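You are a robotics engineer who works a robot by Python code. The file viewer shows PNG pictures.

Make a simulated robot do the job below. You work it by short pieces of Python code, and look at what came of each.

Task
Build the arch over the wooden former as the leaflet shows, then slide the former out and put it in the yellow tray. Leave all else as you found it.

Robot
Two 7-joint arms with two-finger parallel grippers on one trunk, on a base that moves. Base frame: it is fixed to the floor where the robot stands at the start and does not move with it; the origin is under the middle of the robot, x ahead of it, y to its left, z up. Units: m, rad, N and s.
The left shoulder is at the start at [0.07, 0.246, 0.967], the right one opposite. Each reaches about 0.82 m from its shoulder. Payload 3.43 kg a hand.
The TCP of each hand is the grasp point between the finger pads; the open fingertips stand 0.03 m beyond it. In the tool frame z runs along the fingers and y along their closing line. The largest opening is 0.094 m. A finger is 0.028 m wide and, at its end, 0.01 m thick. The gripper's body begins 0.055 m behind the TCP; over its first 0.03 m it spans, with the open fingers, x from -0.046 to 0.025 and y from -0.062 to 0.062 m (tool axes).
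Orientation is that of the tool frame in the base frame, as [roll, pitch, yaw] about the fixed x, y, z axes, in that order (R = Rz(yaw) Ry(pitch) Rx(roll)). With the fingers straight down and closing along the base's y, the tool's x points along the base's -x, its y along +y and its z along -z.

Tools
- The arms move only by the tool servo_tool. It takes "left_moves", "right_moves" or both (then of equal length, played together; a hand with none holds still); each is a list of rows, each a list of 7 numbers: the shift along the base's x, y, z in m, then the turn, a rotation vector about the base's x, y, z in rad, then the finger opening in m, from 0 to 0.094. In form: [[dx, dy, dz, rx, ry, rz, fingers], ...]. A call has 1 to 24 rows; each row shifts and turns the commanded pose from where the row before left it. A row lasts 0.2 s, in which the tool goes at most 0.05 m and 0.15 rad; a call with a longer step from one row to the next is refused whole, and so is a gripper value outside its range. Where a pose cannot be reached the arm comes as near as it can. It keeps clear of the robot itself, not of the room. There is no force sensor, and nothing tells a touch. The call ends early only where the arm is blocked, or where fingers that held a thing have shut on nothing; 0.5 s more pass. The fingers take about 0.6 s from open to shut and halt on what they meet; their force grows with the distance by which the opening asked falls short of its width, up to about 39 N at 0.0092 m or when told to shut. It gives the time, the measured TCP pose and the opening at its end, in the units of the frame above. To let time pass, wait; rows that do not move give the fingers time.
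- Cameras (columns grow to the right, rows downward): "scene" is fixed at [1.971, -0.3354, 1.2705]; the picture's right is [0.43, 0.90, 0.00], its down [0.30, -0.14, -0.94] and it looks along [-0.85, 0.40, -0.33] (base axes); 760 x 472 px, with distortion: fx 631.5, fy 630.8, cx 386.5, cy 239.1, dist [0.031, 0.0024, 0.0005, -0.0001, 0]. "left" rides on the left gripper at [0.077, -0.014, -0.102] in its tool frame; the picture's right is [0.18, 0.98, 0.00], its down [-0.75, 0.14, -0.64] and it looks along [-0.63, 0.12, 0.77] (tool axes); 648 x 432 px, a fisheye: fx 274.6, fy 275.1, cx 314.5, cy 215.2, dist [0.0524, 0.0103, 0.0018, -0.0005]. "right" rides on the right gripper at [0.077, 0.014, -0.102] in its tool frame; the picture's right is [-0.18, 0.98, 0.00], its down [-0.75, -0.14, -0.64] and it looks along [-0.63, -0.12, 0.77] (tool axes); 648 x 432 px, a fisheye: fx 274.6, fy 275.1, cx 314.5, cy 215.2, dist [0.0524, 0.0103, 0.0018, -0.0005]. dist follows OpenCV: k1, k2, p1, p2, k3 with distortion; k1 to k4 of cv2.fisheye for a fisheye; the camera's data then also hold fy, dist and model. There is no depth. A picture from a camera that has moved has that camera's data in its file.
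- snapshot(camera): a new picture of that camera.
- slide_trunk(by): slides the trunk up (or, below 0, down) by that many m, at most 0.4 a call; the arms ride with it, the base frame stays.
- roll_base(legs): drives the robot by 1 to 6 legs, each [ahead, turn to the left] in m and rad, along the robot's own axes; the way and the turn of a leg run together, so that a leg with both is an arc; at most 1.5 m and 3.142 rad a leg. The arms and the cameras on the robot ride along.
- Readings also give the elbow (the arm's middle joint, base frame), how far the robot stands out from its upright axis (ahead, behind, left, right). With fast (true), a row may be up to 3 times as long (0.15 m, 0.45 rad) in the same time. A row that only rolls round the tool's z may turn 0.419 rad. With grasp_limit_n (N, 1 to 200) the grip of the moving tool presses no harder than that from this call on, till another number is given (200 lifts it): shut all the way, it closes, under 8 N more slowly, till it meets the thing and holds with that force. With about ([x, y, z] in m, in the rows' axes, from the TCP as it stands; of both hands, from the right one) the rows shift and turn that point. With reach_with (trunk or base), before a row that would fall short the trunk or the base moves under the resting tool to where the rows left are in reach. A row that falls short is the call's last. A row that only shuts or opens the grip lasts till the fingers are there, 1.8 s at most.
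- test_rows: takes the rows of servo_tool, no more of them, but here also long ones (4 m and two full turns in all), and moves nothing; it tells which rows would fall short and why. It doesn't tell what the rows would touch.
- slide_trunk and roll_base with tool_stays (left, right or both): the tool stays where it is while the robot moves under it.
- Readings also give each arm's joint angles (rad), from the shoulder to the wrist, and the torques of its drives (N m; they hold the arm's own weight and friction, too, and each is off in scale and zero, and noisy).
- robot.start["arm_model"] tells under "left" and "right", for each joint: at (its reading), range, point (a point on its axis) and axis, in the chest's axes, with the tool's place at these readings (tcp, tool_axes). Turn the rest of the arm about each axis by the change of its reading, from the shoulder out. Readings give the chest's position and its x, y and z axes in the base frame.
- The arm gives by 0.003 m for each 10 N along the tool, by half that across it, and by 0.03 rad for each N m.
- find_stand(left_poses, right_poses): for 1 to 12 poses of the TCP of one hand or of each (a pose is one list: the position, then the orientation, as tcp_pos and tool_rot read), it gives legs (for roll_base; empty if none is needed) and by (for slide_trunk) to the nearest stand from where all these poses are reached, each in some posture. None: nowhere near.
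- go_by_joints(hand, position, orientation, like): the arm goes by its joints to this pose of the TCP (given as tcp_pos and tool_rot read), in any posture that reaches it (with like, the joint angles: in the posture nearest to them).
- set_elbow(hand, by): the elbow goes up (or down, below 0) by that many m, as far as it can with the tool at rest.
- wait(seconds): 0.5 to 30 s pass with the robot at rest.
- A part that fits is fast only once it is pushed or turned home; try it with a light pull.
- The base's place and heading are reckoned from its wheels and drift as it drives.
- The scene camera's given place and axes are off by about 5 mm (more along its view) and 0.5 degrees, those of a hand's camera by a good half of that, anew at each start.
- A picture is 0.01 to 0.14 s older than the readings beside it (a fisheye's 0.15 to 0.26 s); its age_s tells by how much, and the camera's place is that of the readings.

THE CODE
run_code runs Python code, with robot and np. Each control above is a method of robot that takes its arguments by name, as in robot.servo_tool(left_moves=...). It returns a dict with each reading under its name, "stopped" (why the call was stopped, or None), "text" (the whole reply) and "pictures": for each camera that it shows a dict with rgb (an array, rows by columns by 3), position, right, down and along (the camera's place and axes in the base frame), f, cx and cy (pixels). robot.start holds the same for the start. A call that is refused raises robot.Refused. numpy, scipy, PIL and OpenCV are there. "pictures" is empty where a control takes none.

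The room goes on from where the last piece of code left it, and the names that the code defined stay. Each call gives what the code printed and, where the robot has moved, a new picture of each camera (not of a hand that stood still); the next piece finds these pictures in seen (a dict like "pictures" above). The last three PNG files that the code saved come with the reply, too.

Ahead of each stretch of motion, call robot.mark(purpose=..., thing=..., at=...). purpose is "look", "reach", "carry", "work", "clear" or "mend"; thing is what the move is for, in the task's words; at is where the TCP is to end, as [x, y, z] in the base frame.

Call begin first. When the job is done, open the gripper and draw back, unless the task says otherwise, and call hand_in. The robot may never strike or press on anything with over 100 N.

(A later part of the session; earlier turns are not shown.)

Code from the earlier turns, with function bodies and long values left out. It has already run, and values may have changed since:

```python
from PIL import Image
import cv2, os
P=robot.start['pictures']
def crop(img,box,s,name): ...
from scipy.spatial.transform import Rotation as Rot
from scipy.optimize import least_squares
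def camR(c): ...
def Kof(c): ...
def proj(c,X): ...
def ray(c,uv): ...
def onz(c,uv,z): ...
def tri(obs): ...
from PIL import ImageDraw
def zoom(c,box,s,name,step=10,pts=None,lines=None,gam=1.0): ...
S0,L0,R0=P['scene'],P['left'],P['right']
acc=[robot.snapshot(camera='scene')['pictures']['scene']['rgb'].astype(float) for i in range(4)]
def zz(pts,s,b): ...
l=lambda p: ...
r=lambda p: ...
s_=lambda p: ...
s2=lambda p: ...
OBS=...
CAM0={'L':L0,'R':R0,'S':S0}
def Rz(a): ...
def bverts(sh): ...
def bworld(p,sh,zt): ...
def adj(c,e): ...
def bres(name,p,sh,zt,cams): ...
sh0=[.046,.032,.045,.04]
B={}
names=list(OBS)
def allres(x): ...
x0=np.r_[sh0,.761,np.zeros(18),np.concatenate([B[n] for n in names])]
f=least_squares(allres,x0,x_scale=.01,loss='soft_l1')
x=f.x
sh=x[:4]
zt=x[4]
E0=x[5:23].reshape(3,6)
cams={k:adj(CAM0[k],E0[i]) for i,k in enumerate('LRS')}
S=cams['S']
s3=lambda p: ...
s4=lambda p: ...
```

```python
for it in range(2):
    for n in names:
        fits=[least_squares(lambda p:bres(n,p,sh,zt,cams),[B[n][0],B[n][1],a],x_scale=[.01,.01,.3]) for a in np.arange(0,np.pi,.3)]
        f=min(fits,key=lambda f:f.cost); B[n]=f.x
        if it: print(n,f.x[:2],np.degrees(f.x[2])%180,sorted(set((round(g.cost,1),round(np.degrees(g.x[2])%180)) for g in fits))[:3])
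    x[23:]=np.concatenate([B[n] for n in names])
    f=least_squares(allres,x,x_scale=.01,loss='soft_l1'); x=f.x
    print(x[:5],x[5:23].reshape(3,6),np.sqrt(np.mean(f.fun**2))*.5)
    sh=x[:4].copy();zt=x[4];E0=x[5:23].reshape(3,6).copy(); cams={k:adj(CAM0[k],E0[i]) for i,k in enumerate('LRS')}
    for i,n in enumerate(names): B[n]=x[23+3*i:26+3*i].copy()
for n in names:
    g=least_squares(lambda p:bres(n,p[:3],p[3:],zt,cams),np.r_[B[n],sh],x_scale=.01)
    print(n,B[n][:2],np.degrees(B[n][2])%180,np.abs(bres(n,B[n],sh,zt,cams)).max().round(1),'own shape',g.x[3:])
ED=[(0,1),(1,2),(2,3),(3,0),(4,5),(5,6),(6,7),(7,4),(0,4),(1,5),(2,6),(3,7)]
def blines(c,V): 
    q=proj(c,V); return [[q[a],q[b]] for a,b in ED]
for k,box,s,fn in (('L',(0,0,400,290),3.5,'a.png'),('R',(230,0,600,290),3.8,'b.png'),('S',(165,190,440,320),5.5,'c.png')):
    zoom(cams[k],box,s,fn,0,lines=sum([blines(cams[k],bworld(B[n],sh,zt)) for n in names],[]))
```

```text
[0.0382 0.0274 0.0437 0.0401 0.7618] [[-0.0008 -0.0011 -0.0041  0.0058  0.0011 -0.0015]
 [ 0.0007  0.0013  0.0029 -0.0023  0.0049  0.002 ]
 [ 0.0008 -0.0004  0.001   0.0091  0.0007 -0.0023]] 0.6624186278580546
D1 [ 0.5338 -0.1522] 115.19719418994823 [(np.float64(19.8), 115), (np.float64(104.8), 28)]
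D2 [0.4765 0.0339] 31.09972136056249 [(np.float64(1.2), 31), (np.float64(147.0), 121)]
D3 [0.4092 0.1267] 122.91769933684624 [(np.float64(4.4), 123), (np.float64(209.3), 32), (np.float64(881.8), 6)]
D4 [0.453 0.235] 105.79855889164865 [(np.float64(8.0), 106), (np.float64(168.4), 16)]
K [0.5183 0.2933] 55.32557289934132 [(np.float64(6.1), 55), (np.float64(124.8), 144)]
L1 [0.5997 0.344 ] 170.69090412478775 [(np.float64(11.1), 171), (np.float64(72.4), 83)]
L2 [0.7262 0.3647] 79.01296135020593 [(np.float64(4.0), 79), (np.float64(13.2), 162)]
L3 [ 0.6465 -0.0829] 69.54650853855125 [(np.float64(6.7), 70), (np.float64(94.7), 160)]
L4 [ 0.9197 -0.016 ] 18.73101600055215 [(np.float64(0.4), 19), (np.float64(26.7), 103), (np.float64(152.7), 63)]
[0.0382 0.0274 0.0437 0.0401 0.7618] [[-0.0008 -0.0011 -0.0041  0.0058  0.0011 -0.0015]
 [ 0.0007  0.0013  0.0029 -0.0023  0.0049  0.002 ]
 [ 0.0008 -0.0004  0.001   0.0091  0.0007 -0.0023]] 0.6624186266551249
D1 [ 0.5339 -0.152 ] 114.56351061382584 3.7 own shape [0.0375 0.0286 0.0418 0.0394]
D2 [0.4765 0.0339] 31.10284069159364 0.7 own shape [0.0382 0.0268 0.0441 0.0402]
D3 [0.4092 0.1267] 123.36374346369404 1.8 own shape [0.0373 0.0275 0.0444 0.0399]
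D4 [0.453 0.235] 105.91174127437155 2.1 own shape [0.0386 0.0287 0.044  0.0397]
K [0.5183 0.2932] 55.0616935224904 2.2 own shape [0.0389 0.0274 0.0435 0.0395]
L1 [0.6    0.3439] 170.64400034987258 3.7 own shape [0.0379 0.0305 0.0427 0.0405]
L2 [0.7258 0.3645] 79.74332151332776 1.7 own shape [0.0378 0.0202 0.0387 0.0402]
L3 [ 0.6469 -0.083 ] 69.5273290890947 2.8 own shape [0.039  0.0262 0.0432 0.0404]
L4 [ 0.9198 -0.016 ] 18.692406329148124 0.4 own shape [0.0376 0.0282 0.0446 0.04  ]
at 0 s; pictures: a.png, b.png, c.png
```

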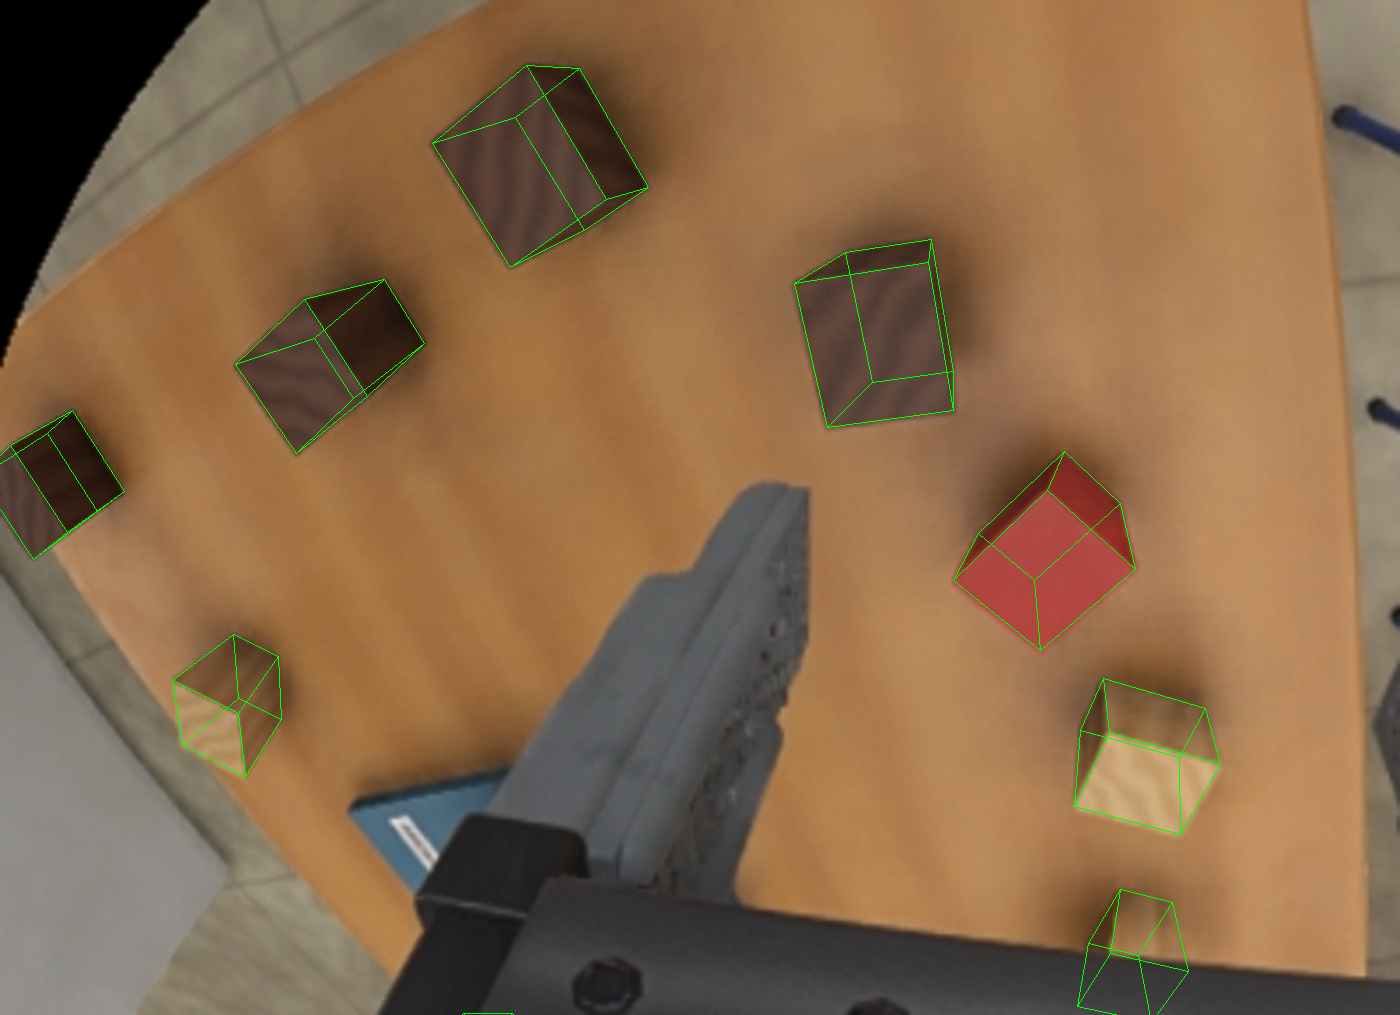

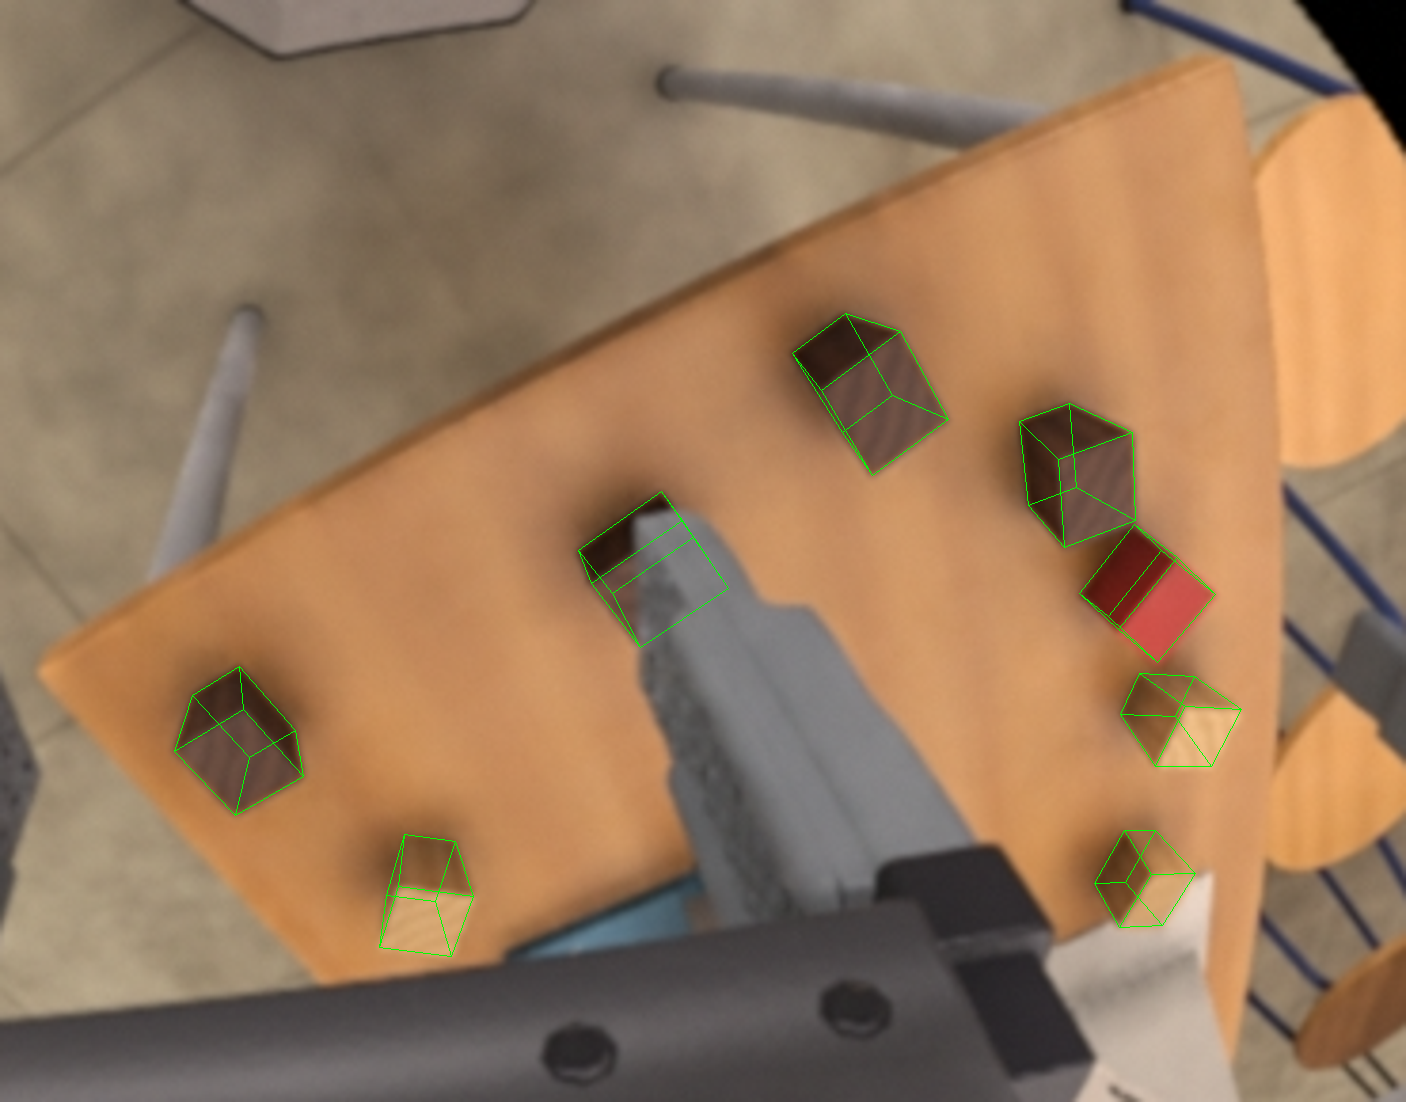

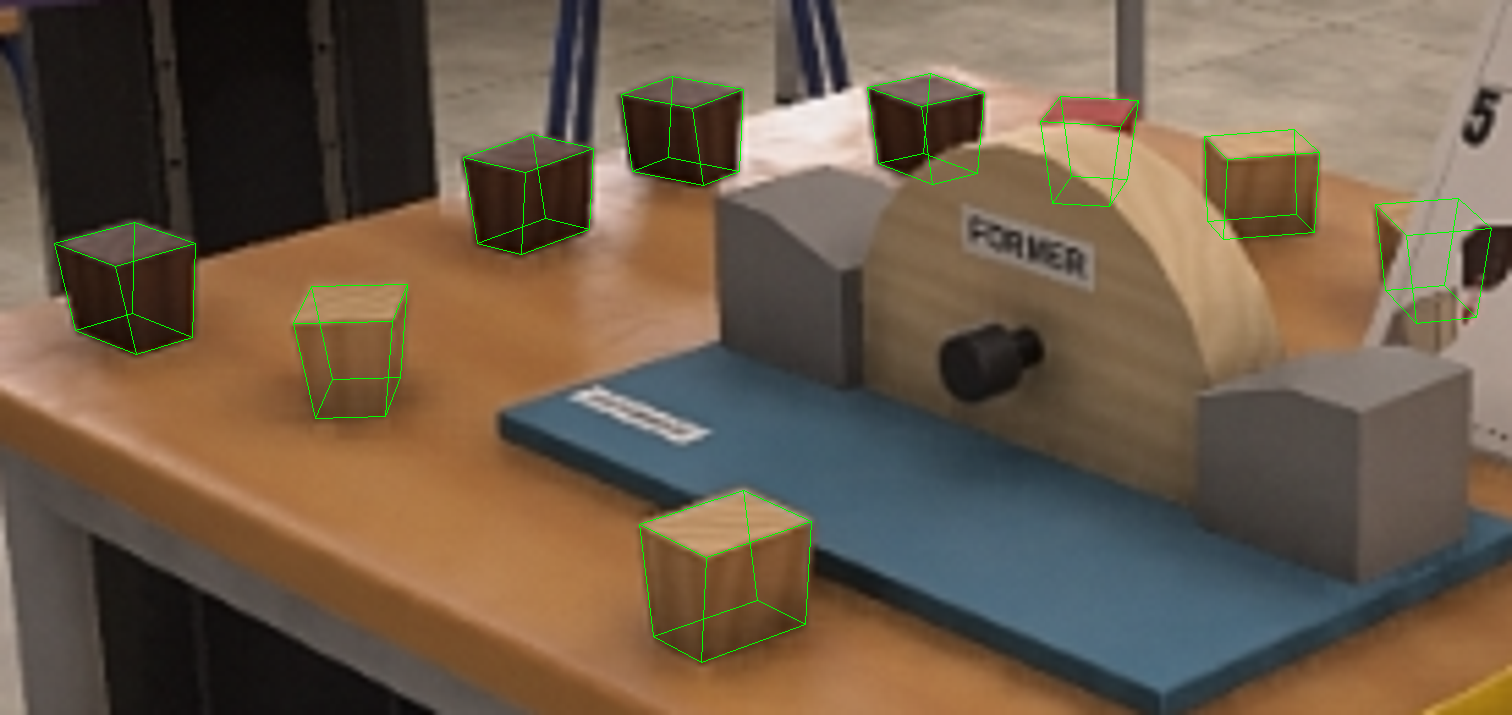

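```python
S=cams['S']
# arch model: cx,cy,yaw, pu(half length), pv0,pv1, pt, ai,ao,ad(half depth),h1,h2,us(slope end)
def apts(a):
    cx,cy,yw,pu,pv0,pv1,pt,ai,ao,ad,h1,h2,us=a
    Q=[(-pu,pv0,pt),(pu,pv0,pt),(pu,pv1,pt),(-pu,pv0,0),(pu,pv0,0),(pu,pv1,0),
       (-ao,-ad,pt),(-ao,-ad,h2),(-us,-ad,h2),(-ai,-ad,h1),(-ai,-ad,pt),(-ao,ad,h2),
       (ai,-ad,h1),(us,-ad,h2),(ao,-ad,h2),(ao,-ad,pt),(ai,-ad,pt),(ao,ad,h2),(us,ad,h2),(ao,ad,pt)]
    return np.array(Q)@Rz(yw).T+[cx,cy,zt]
ao_=s_([(76,492),(920,848),(1380,635),(77,522),(920,884),(1380,670),(358,402),(352,214),(420,234),(510,309),(513,461),(490,176),(968,470),(1083,459),(1172,489),(1170,709),(968,632),(1313,436),(1220,406),(1305,648)])
f=least_squares(lambda a:(proj(S,apts(a))-ao_).ravel(),[.827,.15,.375,.18,-.14,.05,.012,.096,.172,.03,.06,.08,.135],x_scale=.01)
A0=f.x; print(A0,np.degrees(A0[2]),np.abs(f.fun).max())
def toA(X): return (np.atleast_2d(X)-[A0[0],A0[1],zt])@Rz(A0[2])
def frA(Q): return np.array(Q,float)@Rz(A0[2]).T+[A0[0],A0[1],zt]
def onv(c,uv,v):
    o=toA(c['position'])[0]; d=ray(c,uv)@Rz(A0[2]); return o+d*((v-o[1])/d[:,1])[:,None]
print('former foot',toA(onz(S,s_([(541,457),(750,533),(960,613)]),zt+A0[6])))
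fr=s_([(545,280),(580,205),(640,160),(700,145),(780,160),(860,212),(930,300),(975,410)]); bk=s_([(790,126),(880,140),(960,200),(1030,295),(1075,410)])
for t in (.016,.018,.02,.022):
    Q=np.r_[onv(S,fr,-t),onv(S,bk,t)]
    g=least_squares(lambda p:np.hypot(Q[:,0]-p[0],Q[:,2]-p[1])-p[2],[0,.03,.1]); print(t,g.x,g.fun.std())
for v in(-.05,-.055,-.06): print('knob',onv(S,s_([(668,432),(668,388),(672,477)]),v))
for n in names: print(n,toA(np.r_[B[n][:2],zt])[0],(np.degrees(B[n][2]-A0[2]))%180)
# leaflet
br=toA(onz(S,s3([(1103,268)]),zt))[0]; print('leaf br',br)
o=toA(S['position'])[0]; d=(ray(S,s4([(1288,329)]))@Rz(A0[2]))[0]; tr=o+d*(br[0]-o[0])/d[0]; print('tr',tr,'tl',toA(onz(S,s4([(909,274)]),zt+tr[2])))
print('foot corner',toA(onz(cams['R'],r([(1213,872)]),zt)))
print('legs',toA(onz(cams['R'],r([(246,320),(668,82)]),0)),toA(onz(S,s4([(680,862)]),0)))
print('table',toA(onz(S,s4([(294,503),(672,404),(1519,636),(1215,943)]),zt)))
print('tray',toA(onz(S,s3([(60,362),(540,105),(1035,272),(588,595)]),zt+.025)))
def topview(c,z,x0,x1,y0,y1,res):
    xs=np.arange(x1,x0,-res); ys=np.arange(y1,y0,-res); X,Y=np.meshgrid(xs,ys,indexing='ij')
    W=np.c_[X.ravel(),Y.ravel(),np.full(X.size,z)]
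    q=proj(c,W).astype(np.float32); q[((W-c['position'])@c['along'])<0.01]=-1
    im=cv2.remap(c['rgb'],q[:,0].reshape(X.shape),q[:,1].reshape(X.shape),cv2.INTER_CUBIC)
    im=Image.fromarray(im); d=ImageDraw.Draw(im)
    for a in np.arange(np.ceil(x0*2)/2,x1,.5):
        for b in np.arange(np.ceil(y0*2)/2,y1,.5):
            px,py=(y1-b)/res,(x1-a)/res; d.ellipse([px-2,py-2,px+2,py+2],fill=(0,255,255)); d.text((px+3,py),'%.1f,%.1f'%(a,b),fill=(0,255,255))
    return im
topview(cams['R'],0,-1,2.5,-2.2,1.2,.004).save('a.png')
topview(S,0,-1,2.5,-2.2,1.2,.004).save('b.png')
zoom(R0,(0,0,324,432),3,'c.png',20)
```

```text
[ 0.8291  0.1492  0.377   0.1795 -0.1351  0.0539  0.0116  0.0969  0.1721  0.0291  0.0622  0.0765  0.1391] 21.60230730522582 0.8565011572015919
former foot [[-0.0954 -0.0195  0.0116]
 [-0.003  -0.0183  0.0116]
 [ 0.0842 -0.019   0.0116]]
0.016 [-0.0008  0.0295  0.1021] 0.0017949182924099502
0.018 [-0.0001  0.0314  0.1004] 0.0009237376797274196
0.02 [0.0006 0.0332 0.0987] 0.0015033987861865312
0.022 [0.0014 0.035  0.097 ] 0.002723663071847102
knob [[-0.0039 -0.05    0.0524]
 [-0.0036 -0.05    0.0661]
 [-0.0025 -0.05    0.0387]]
knob [[ 0.0015 -0.055   0.0552]
 [ 0.0018 -0.055   0.0688]
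 [ 0.0028 -0.055   0.0415]]
knob [[ 0.0069 -0.06    0.0579]
 [ 0.0072 -0.06    0.0715]
 [ 0.0082 -0.06    0.0444]]
D1 [-0.3854 -0.1713  0.    ] 92.96120330860003
D2 [-0.3703  0.0227  0.    ] 9.500533386367819
D3 [-0.3987  0.1337  0.    ] 101.76143615846821
D4 [-0.3181  0.2183  0.    ] 84.30943396914572
K [-0.236   0.2483  0.    ] 33.45938621726458
L1 [-0.1413  0.2654  0.    ] 149.04169304464676
L2 [-0.0168  0.2383  0.    ] 58.14101420810195
L3 [-0.2549 -0.1487  0.    ] 47.92502178386888
L4 [ 0.0235 -0.1869  0.    ] 177.0900990239223
leaf br [0.4601 0.1238 0.    ]
tr [0.4601 0.2663 0.2662] tl [[0.0455 0.2533 0.2662]]
foot corner [[0.0451 0.309  0.    ]]
legs [[-0.4212 -0.2056 -0.7618]
 [-0.4216  0.3128 -0.7618]] [[-0.4108  0.3119 -0.7618]]
table [[-0.4498 -0.241   0.    ]
 [-0.449   0.3479  0.    ]
 [ 0.6691  0.359   0.    ]
 [ 0.6529 -0.2298  0.    ]]
tray [[ 0.2716 -0.2183  0.025 ]
 [ 0.2644  0.0548  0.025 ]
 [ 0.4658  0.0561  0.025 ]
 [ 0.4696 -0.2143  0.025 ]]
at 0 s; pictures: a.png, b.png, c.png
```

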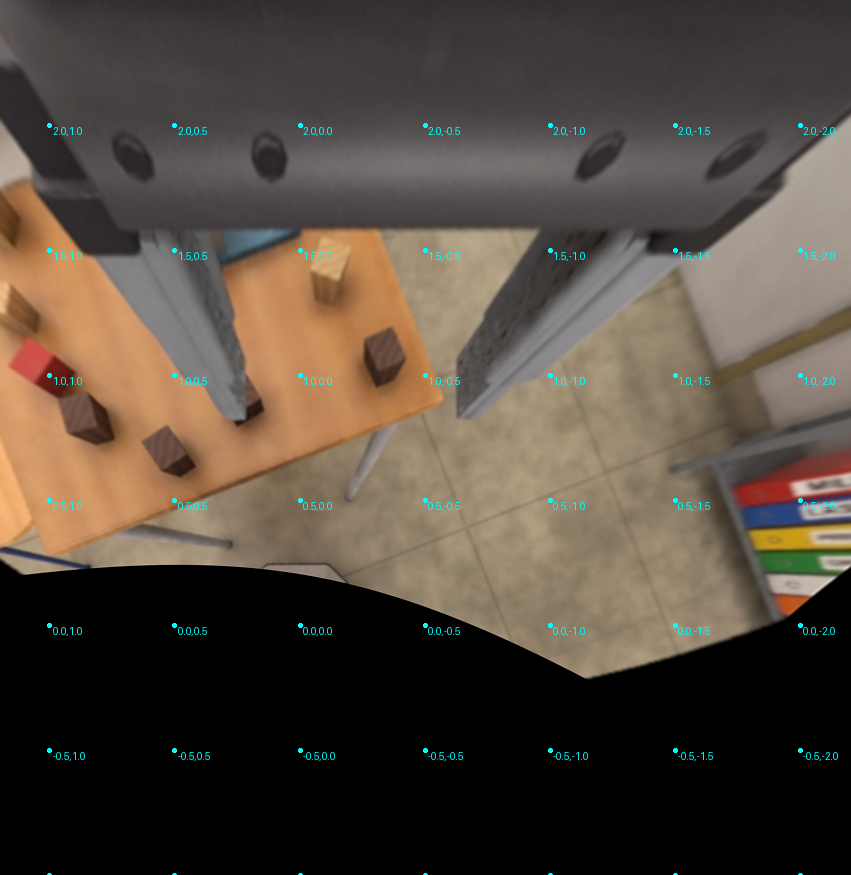

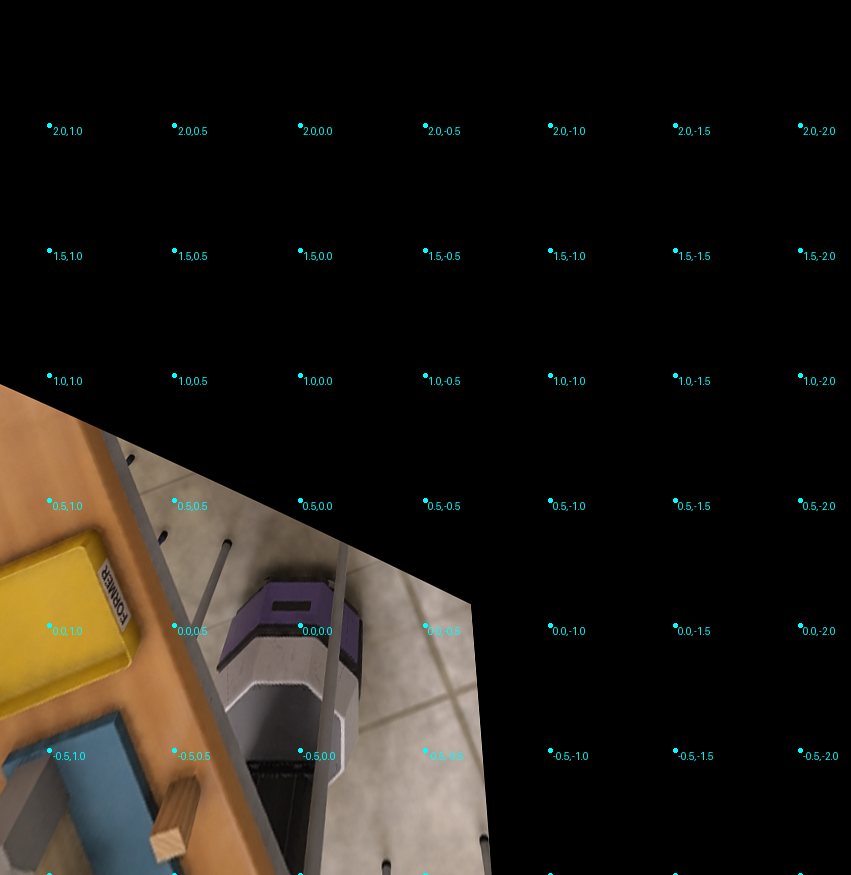

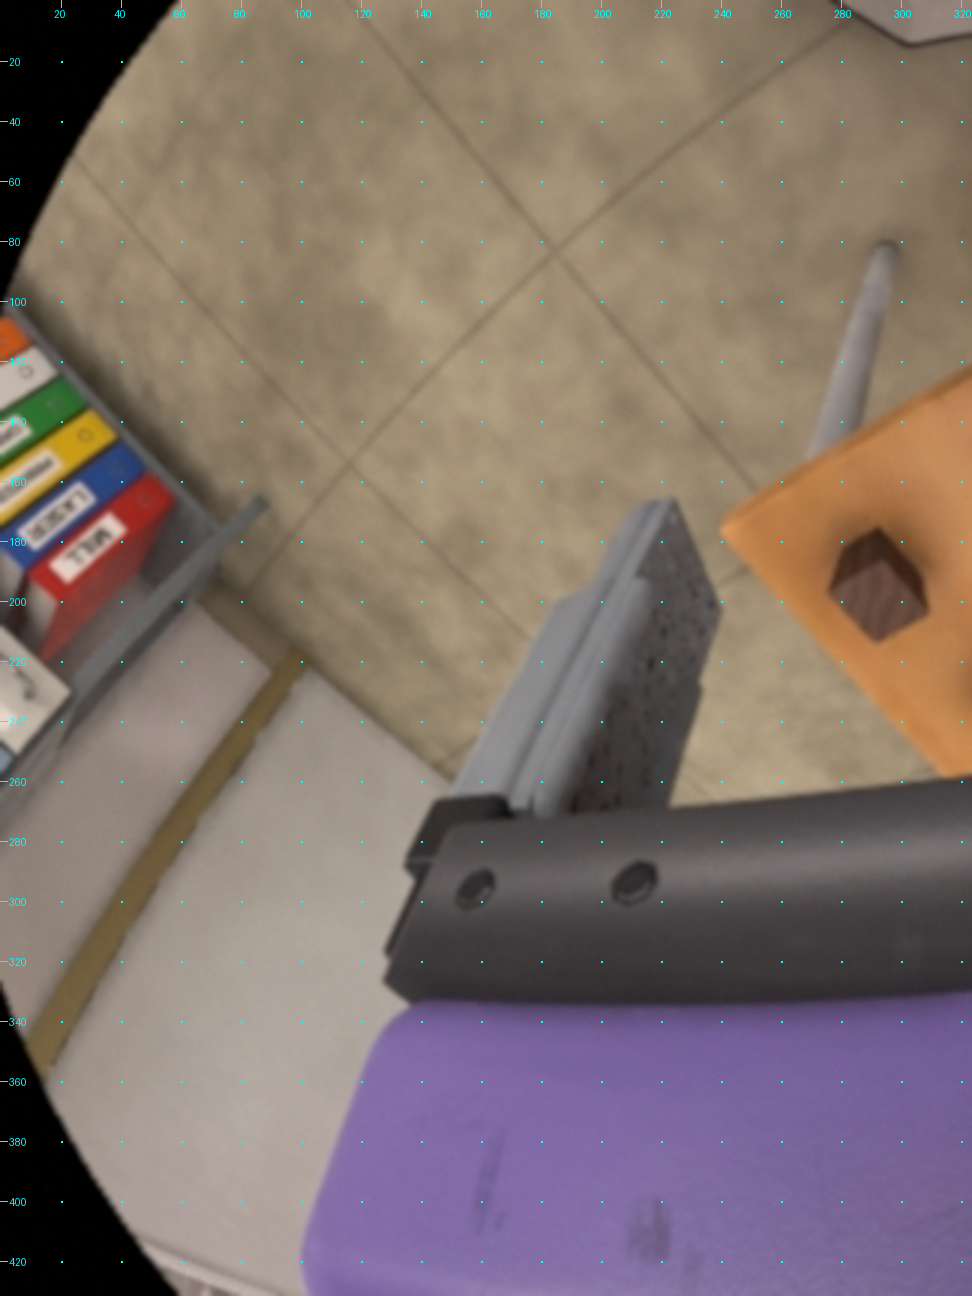

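```python
def onx(c,uv,x):
    d=ray(c,uv); return c['position']+d*((x-c['position'][0])/d[:,0])[:,None]
for xx in (.1,.15,.2): print('chest',onx(S,s4([(305,212),(541,200),(545,358),(322,380)]),xx).tolist())
for xx in (-.15,-.1,-.05,0): print('col',onx(S,s4([(352,440),(488,440),(380,672),(500,648)]),xx))
zoom(S0,(20,0,400,240),4,'a.png',20,gam=.7)
zoom(S0,(130,290,330,450),5,'b.png',20,gam=.7)
AM=robot.start['arm_model']
def fk(h,q,full=False):
    m=AM[h]; R=np.eye(3); t=np.zeros(3); pts=[];axs=[]
    for i in range(7):
        a=np.array(m['axis'][i]); a=a/np.linalg.norm(a); p=np.array(m['point'][i])
        pts.append(R@p+t); axs.append(R@a)
        Ri=cv2.Rodrigues(a*(q[i]-m['at'][i]))[0]
        t=R@(p-Ri@p)+t; R=R@Ri
    tcp=R@np.array(m['tcp'])+t; Rt=R@np.array(m['tool_axes']).T
    return (tcp,Rt,np.array(pts),np.array(axs)) if full else (tcp,Rt)
for h in('left','right'):
    t,Rt,pts,axs=fk(h,np.zeros(7),True); print(t,Rt,pts,axs,sep='\n')
```

```text
chest [[0.10000000000000009, -0.1538807140422614, 1.0405412487305343], [0.10000000000000009, 0.17662176353643783, 1.0434327273677912], [0.10000000000000009, 0.16964562984240855, 0.8038847879806463], [0.10000000000000009, -0.15716710346511634, 0.8030345879931143]]
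chest [[0.1499999999999999, -0.15874091398423112, 1.046711866220642], [0.1499999999999999, 0.1629329036483705, 1.049526105250448], [0.1499999999999999, 0.15614312230054544, 0.8163771717440804], [0.1499999999999999, -0.16193951461083436, 0.8155496830131509]]
chest [[0.19999999999999996, -0.1636011139262009, 1.05288248371075], [0.19999999999999996, 0.1492440437603031, 1.055619483133105], [0.19999999999999996, 0.14264061475868223, 0.8288695555075144], [0.19999999999999996, -0.16671192575655241, 0.8280647780331876]]
col [[-0.15   -0.0972  0.6335]
 [-0.15    0.1279  0.6048]
 [-0.15   -0.0913  0.1994]
 [-0.15    0.1236  0.201 ]]
col [[-0.1    -0.1028  0.6485]
 [-0.1     0.117   0.6205]
 [-0.1    -0.097   0.2246]
 [-0.1     0.1128  0.2263]]
col [[-0.05   -0.1084  0.6636]
 [-0.05    0.1061  0.6362]
 [-0.05   -0.1028  0.2499]
 [-0.05    0.102   0.2515]]
col [[-0.     -0.1141  0.6786]
 [ 0.      0.0951  0.6519]
 [ 0.     -0.1085  0.2752]
 [ 0.      0.0912  0.2767]]
[ 0.07    0.2463 -0.8139]
[[-1.     -0.0001  0.    ]
 [-0.0001  1.     -0.0001]
 [-0.     -0.0001 -1.    ]]
[[ 0.0699  0.1771  0.0001]
 [ 0.0699  0.2463  0.0001]
 [ 0.0699  0.2463 -0.0867]
 [ 0.0403  0.2462 -0.2894]
 [ 0.07    0.2462 -0.3964]
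 [ 0.07    0.2463 -0.6239]
 [ 0.07    0.2463 -0.6789]]
[[ 0.     -1.      0.    ]
 [ 1.      0.      0.0001]
 [-0.0001  0.0001  1.    ]
 [ 0.      1.     -0.    ]
 [-0.0001  0.0001  1.    ]
 [ 0.     -0.8659  0.5002]
 [-0.      0.0001  1.    ]]
[ 0.07   -0.2463 -0.8138]
[[-1.     -0.0002  0.0001]
 [-0.0002  1.      0.    ]
 [-0.0001  0.     -1.    ]]
[[ 0.0699 -0.1771  0.0001]
 [ 0.0699 -0.2463  0.0001]
 [ 0.0699 -0.2463 -0.0867]
 [ 0.0403 -0.2463 -0.2894]
 [ 0.07   -0.2463 -0.3964]
 [ 0.07   -0.2463 -0.6238]
 [ 0.07   -0.2464 -0.6788]]
[[ 0.     -1.      0.    ]
 [-1.      0.     -0.0001]
 [ 0.0001  0.     -1.    ]
 [-0.0001  1.      0.    ]
 [ 0.0002  0.     -1.    ]
 [ 0.0002 -0.8659 -0.5002]
 [ 0.0001  0.     -1.    ]]
at 0 s; pictures: a.png, b.png
```

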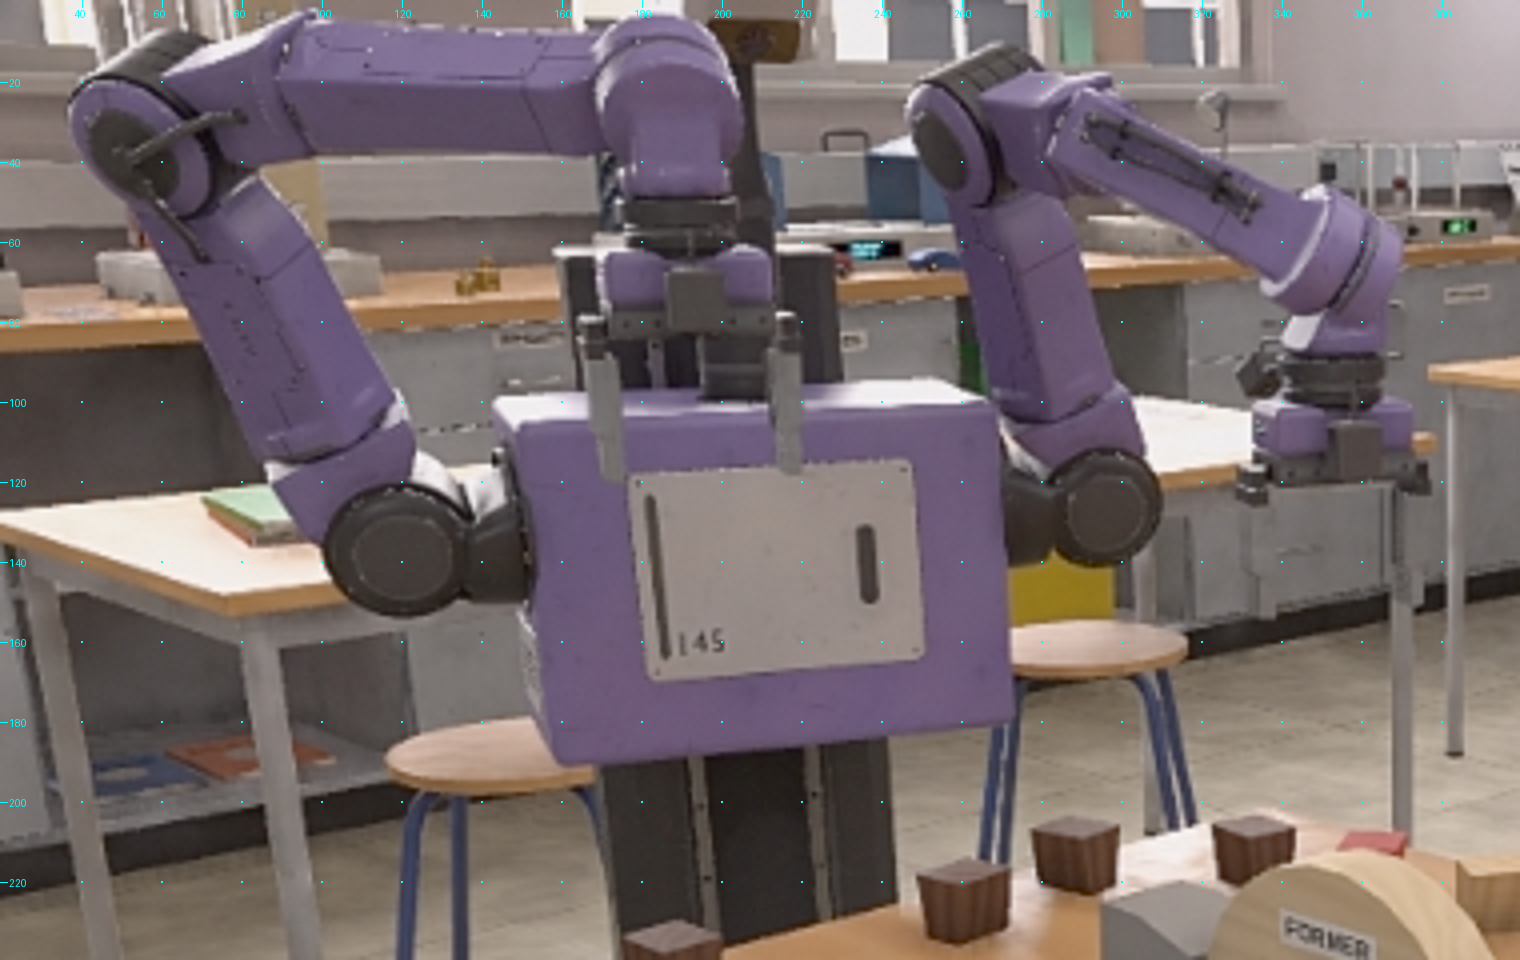

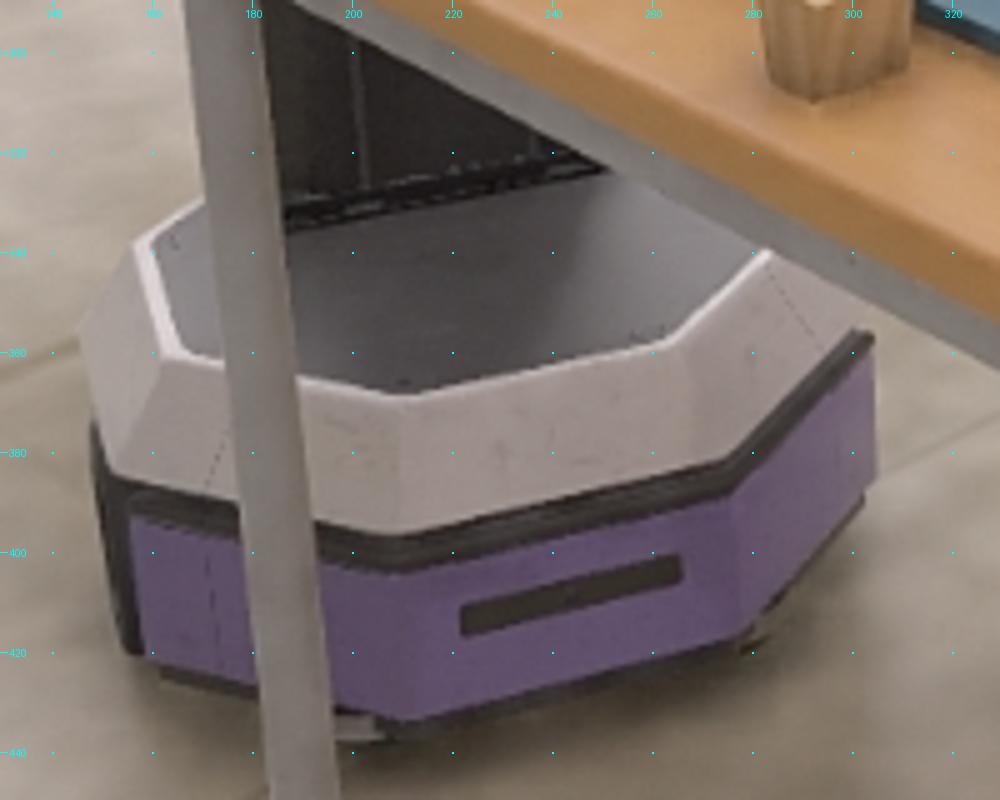

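```python
def eul(r_): return Rot.from_euler('xyz',r_).as_matrix()
st=robot.start
def fingerview(c,tcp,Rt,y):
    xs=np.arange(-.03,.03,.0002); zs=np.arange(-.06,.045,.0002); Z,X=np.meshgrid(zs,xs,indexing='ij')
    W=np.c_[X.ravel(),np.full(X.size,y),Z.ravel()]@Rt.T+tcp
    q=proj(c,W).astype(np.float32)
    im=Image.fromarray(cv2.remap(c['rgb'],q[:,0].reshape(X.shape),q[:,1].reshape(X.shape),cv2.INTER_CUBIC)); d=ImageDraw.Draw(im)
    for a in range(-20,30,10):
        for b in range(-50,45,10):
            px,py=(a+30)*5,(b+60)*5; d.ellipse([px-1,py-1,px+1,py+1],fill=(0,255,255))
            if a==-20: d.text((5,py-5),str(b),fill=(0,255,255))
    return np.array(im)
ims=[fingerview(P[h],np.array(st[h+'_tcp_pos']),eul(st[h+'_tool_rot']),y) for h in('left','right') for y in(-.047,.047)]
Image.fromarray(np.hstack(ims)).save('a.png')
```

```text
at 0 s; pictures: a.png
```

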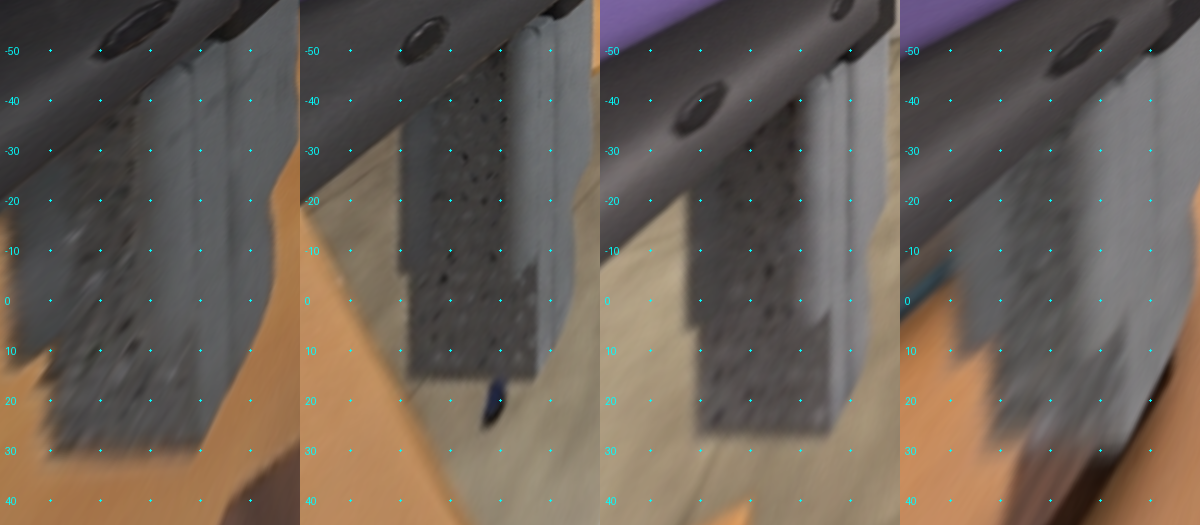

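```python
import time
ZM={}
for h in('left','right'):
    t,Rt,pts,axs=fk(h,np.zeros(7),True); u_,_,v_=np.linalg.svd(Rt); ZM[h]=(t,u_@v_,pts,axs,np.array(AM[h]['range']))
def fk2(h,q):
    t0,R0_,pts,axs,_=ZM[h]; R=np.eye(3);t=np.zeros(3);Pp=np.zeros((7,3));Aa=np.zeros((7,3))
    for i in range(7):
        Pp[i]=R@pts[i]+t;Aa[i]=R@axs[i]; Ri=cv2.Rodrigues(axs[i]*q[i])[0]; t=R@(pts[i]-Ri@pts[i])+t; R=R@Ri
    return R@t0+t,R@R0_,Pp,Aa
def ik(h,p,R,q0,n=60):
    q=np.array(q0,float); lim=ZM[h][4]
    for i in range(n):
        t,Rt,Pp,Aa=fk2(h,q); e=np.r_[p-t,.3*cv2.Rodrigues(R@Rt.T)[0].ravel()]
        if np.linalg.norm(e)<2e-4: break
        J=np.r_[np.cross(Aa,t-Pp).T,.3*Aa.T]; w=np.ones(7)
        for k in range(2):
            Jw=J*w; dq=w*(Jw.T@np.linalg.solve(Jw@Jw.T+1e-4*np.eye(6),e))
            bad=((q+dq>lim[:,1])&(q>lim[:,1]-1e-3))|((q+dq<lim[:,0])&(q<lim[:,0]+1e-3))
            if not bad.any(): break
            w[bad]=0
        dq*=min(1,.4/max(np.abs(dq).max(),1e-9)); q=np.clip(q+dq,lim[:,0],lim[:,1])
    return q,np.linalg.norm(e)
def Ry(a): return Rot.from_euler('y',a).as_matrix()
def Rx(a): return Rot.from_euler('x',a).as_matrix()
DOWN=np.diag([-1.,1,-1]); rad=np.radians
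def pickA(n,flip,tilt=0):
    p=toA(np.r_[B[n][:2],zt+.045])[0]; return p,Rz((B[n][2]-A0[2])%np.pi+flip*np.pi)@DOWN@Ry(tilt)
def slotA(deg,flip):
    R=Ry(rad(deg)); return R@[0,0,.145]+[0,0,.031],R@Rz(flip*np.pi)@DOWN
def toChest(stand,p,R):
    u,v,hd,z=stand; M=Rz(hd); return M.T@(p-[u,v,z-zt]),M.T@R
rng=np.random.default_rng(0)
def best(h,stand,p,R,N=12):
    pc,Rc=toChest(stand,p,R); lim=ZM[h][4]; out=[]
    for k in range(N):
        q0=np.r_[rng.uniform(1,2.9),rng.uniform(0,1.3),(1 if h=='right' else -1)*rng.uniform(0,1.2),1.3,rng.uniform(-1,1),-1.5,rng.uniform(-2.5,2.5)]
        q,e=ik(h,pc,Rc,q0,40)
        if e<1e-3 and q[5]<0: out.append((np.minimum(q-lim[:,0],lim[:,1]-q).min(),q))
    return max(out,key=lambda o:o[0]) if out else (None,None)
stand=(.05,-.49,rad(66),1.06)
t0=time.time()
for h,ns in(('left',['D1','D2','D3','D4','K','L2']),('right',['L4'])):
    for n in ns:
        for fl in(0,1):
            p,R=pickA(n,fl); m,q=best(h,stand,p,R); print(h,n,fl,'camdir',round(np.degrees(np.arctan2(R[1,0],R[0,0]))),m and round(m,2),None if q is None else q.round(2))
for h,ds in(('left',[-64,-48,-32,-16,0,16,48]),('right',[64,32])):
    for d in ds:
        for fl in(0,1):
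            p,R=slotA(d,fl); m,q=best(h,stand,p,R); print(h,d,fl,'camdir',round(np.degrees(np.arctan2(R[1,0],R[0,0]))),m and round(m,2),None if q is None else q.round(2))
print(time.time()-t0)
```

```text
left D1 0 camdir -87 0.14 [ 2.52  0.34 -1.31  2.37  1.29 -0.67 -1.7 ]
left D1 1 camdir 93 0.14 [ 2.68  0.38 -1.33  2.37  1.06 -0.54  1.55]
left D2 0 camdir -170 0.5 [ 2.47  0.4  -0.92  1.87  0.74 -0.74 -2.19]
left D2 1 camdir 10 0.62 [ 2.34  0.31 -0.96  1.87  1.01 -0.83  0.81]
left D3 0 camdir -78 0.84 [ 2.13  0.46 -0.88  1.33  0.97 -1.1  -0.37]
left D3 1 camdir 102 0.33 [ 1.88  0.31 -1.11  1.33  1.49 -1.33  2.67]
left D4 0 camdir -96 0.88 [ 2.09  0.57 -0.48  1.02  0.52 -1.17 -0.17]
left D4 1 camdir 84 0.26 [ 1.82  0.29 -0.98  1.02  1.37 -1.39  2.74]
left K 0 camdir -147 0.9 [ 2.04  0.72  0.11  0.93 -0.12 -1.26 -0.6 ]
left K 1 camdir 33 0.79 [ 1.98  0.4  -0.46  0.93  0.66 -1.23  2.21]
left L2 0 camdir -122 0.92 [ 1.86  0.54  0.67  0.95 -0.49 -1.38  0.4 ]
left L2 1 camdir 58 0.28 [ 1.84  0.56  0.72  0.95 -0.53 -1.4  -2.72]
right L4 0 camdir -3 0.01 [ 2.24 -0.39  1.08  1.76 -0.65 -0.97  0.04]
right L4 1 camdir 177 0.25 [ 1.5  -0.15  1.43  1.76 -1.12 -1.76 -2.62]
left -64 0 camdir 180 0.27 [ 2.7   0.68 -0.69  2.03  1.27 -1.38 -2.35]
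left -64 1 camdir 0 0.48 [ 2.37  0.35 -0.74  2.03  1.78 -1.8   0.77]
left -48 0 camdir 180 0.18 [ 2.78  0.35 -0.66  2.18  1.25 -1.21 -2.26]
left -48 1 camdir 0 0.34 [ 2.53  0.06 -0.75  2.18  1.68 -1.58  0.84]
left -32 0 camdir 180 0.15 [ 2.82 -0.01 -0.55  2.24  1.26 -1.13 -2.07]
left -32 1 camdir 0 0.24 [ 2.72 -0.15 -0.61  2.24  1.45 -1.29  1.03]
left -16 0 camdir 180 0.09 [ 2.87 -0.25 -0.37  2.21  1.09 -1.06 -1.73]
left -16 1 camdir 0 0.11 [ 2.86 -0.29 -0.39  2.21  1.14 -1.09  1.39]
left 0 0 camdir 180 0.22 [ 2.75  0.74  0.42  2.1  -0.56 -1.33 -0.05]
left 0 1 camdir 0 0.07 [ 2.9  -0.28 -0.12  2.1   0.67 -1.01  1.93]
left 16 0 camdir 180 0.54 [ 2.42  0.59  0.74  1.92 -0.52 -1.71  0.29]
left 16 1 camdir 0 0.22 [ 2.75 -0.02  0.23  1.92 -0.01 -1.22  2.76]
left 48 0 camdir 180 0.44 [ 2.08  0.04  0.75  1.41 -0.16 -2.29  0.63]
left 48 1 camdir 0 0.48 [ 2.03  0.08  0.83  1.41 -0.16 -2.38 -2.41]
right 64 0 camdir 180 0.65 [ 1.48  0.25  1.35  1.26 -0.1  -1.08  1.87]
right 64 1 camdir 0 0.67 [ 1.33  0.27  1.56  1.26 -0.33 -1.15 -1.12]
right 32 0 camdir 180 0.34 [ 1.96 -0.06  1.12  1.25 -0.22 -1.12  2.37]
right 32 1 camdir 0 0.42 [ 1.66  0.02  1.51  1.25 -0.68 -1.36 -0.47]
0.8561441898345947
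at 0 s; pictures: none, as the robot has not moved
```

```python
from scipy.spatial.transform import Slerp
from scipy.ndimage import gaussian_filter1d
CMD={h:[np.array(st[h+'_tcp_pos'],float),eul(st[h+'_tool_rot']),.094] for h in('left','right')}
LAST=st; LOG=[]
def dense(h,wps,blend=.04):
    """wps: list of (pos,R,gap). Corner-rounded dense path from the commanded pose"""
    W=[tuple(CMD[h])]+list(wps); p=np.array([w[0] for w in W]); Rs=Rot.from_matrix([w[1] for w in W]); g=np.array([w[2] for w in W])
    ang=(Rs[1:]*Rs[:-1].inv()).magnitude(); L=np.maximum(np.maximum(np.linalg.norm(np.diff(p,axis=0),axis=1),ang/3),1e-4)
    s=np.r_[0,np.cumsum(L)]; ss=np.linspace(0,s[-1],600)
    pp=np.array([np.interp(ss,s,p[:,k]) for k in range(3)]).T
    for i in range(1,len(W)-1):
        b=min(blend,L[i-1]*.45,L[i]*.45); m=np.abs(ss-s[i])<b; t=((ss[m]-s[i]+b)/(2*b))[:,None]
        a0=p[i]+(p[i-1]-p[i])*b/L[i-1]; a2=p[i]+(p[i+1]-p[i])*b/L[i]; pp[m]=(1-t)**2*a0+2*t*(1-t)*p[i]+t**2*a2
    return ss,pp,Slerp(s,Rs)(np.clip(ss,0,s[-1])),np.interp(ss,s,g)
def prof(n,a=2,b=3):
    i=np.arange(n); w=np.minimum(1,np.minimum((i+1)/(a+1),(n-i)/(b+1))); return np.r_[0,np.cumsum(w)]/w.sum()
def plan(v=.042,blend=.04,**W):
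    D={h:dense(h,w,blend) for h,w in W.items()}; Lm=max(d[0][-1] for d in D.values()); n=2
    while np.diff(prof(n)).max()*Lm>v: n+=1
    rows={}
    for h,(ss,pp,Rs,gg) in D.items():
        idx=np.round(prof(n)*599).astype(int)
        rows[h]=np.c_[np.diff(pp[idx],axis=0),(Rs[idx[1:]]*Rs[idx[:-1]].inv()).as_rotvec(),gg[idx[1:]]]
    return rows
def report(o,hs=('left','right')):
    for h in hs:
        dp=np.array(o[h+'_tcp_pos'])-CMD[h][0]; dr=Rot.from_matrix(eul(o[h+'_tool_rot'])@CMD[h][1].T).as_rotvec()
        print(h,o[h+'_tcp_pos'],'err mm',(dp*1e3).round(1),'deg',np.degrees(dr).round(2),'gap',o[h+'_finger_gap'],'q',o[h+'_joint angles'],'elb',o[h+'_elbow'])
    print('t',o['time'],'stopped',o['stopped'],'chest',o['chest position'])
def play(rows,**kw):
    global LAST
    n=len(next(iter(rows.values())))
    for a in range(0,n,24):
        o=robot.servo_tool(**{h+'_moves':r_[a:a+24].tolist() for h,r_ in rows.items()},**kw); LAST=o
        for h,r_ in rows.items():
            for w in r_[a:a+24]: CMD[h]=[CMD[h][0]+w[:3],Rot.from_rotvec(w[3:6]).as_matrix()@CMD[h][1],w[6]]
        if o['stopped']: print(o['text']); break
    report(o,rows.keys()); return o
def test(rows):
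    o=robot.test_rows(**{h+'_moves':r_[:24].tolist() for h,r_ in rows.items()}); print(len(next(iter(rows.values()))),'rows:',o['text']); return o
def toolR(camdir): return Rz(camdir+np.pi)@DOWN
UP=np.array([0,0,1.])
gl=np.r_[B['L1'][:2],zt+.045]; gr=np.r_[B['L3'][:2],zt+.045]
Rl=toolR(rad(170.6)); Rr=toolR(rad(249.5))
rows=plan(left=[(gl+.065*UP,Rl,.075),(gl+.045*UP,Rl,.07)],right=[(gr+.085*UP,Rr,.075),(gr+.045*UP,Rr,.07)])
test(rows)
test(plan(left=[(gl+.065*UP,Rl,.075),(gl,Rl,.07)],right=[(gr+.085*UP,Rr,.075),(gr,Rr,.07)]))
```

```text
14 rows: every row is in reach
15 rows: every row is in reach
at 0 s; pictures: scene
```

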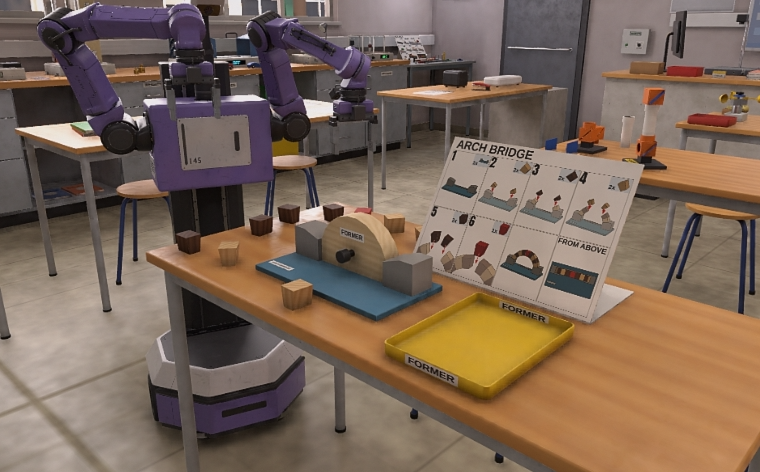

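```python
robot.mark(purpose='reach',thing='two light arch blocks',at=gl.tolist())
o=play(rows)
VIEWS=[dict(tag='start',stand=0,o=st,P=P)]
def grab(tag,stand,cs=('scene','left','right'),n=2):
    Pp={}
    for c in cs:
        oo=[robot.snapshot(camera=c) for i in range(n)]; d=dict(oo[-1]['pictures'][c])
        d['rgb']=np.mean([k['pictures'][c]['rgb'].astype(float) for k in oo],0).round().astype(np.uint8); Pp[c]=d
    VIEWS.append(dict(tag=tag,stand=stand,o=LAST,P=Pp,cmd={h:list(CMD[h]) for h in CMD},snap=oo[-1])); return Pp
P1=grab('pre1',0)
print(VIEWS[-1]['snap']['text'])
```

```text
left [0.6003, 0.3459, 0.8531] err mm [0.3 2.  1.3] deg [-0.2   0.03  0.08] gap 0.0709 q [2.342, -0.028, -0.339, 1.225, 0.677, -1.379, -0.11] elb [0.2949, 0.2484, 1.1481]
right [0.6469, -0.0837, 0.8514] err mm [ 0.  -0.7 -0.4] deg [-0.11  0.2  -0.2 ] gap 0.071 q [1.829, 0.096, 1.236, 0.726, -0.555, -1.909, -0.01] elb [0.3549, -0.2442, 1.0319]
t 3.3 stopped None chest [0.0005, -0.0002, 0.9667]
taken
at 3 s; pictures: scene, right, left
```

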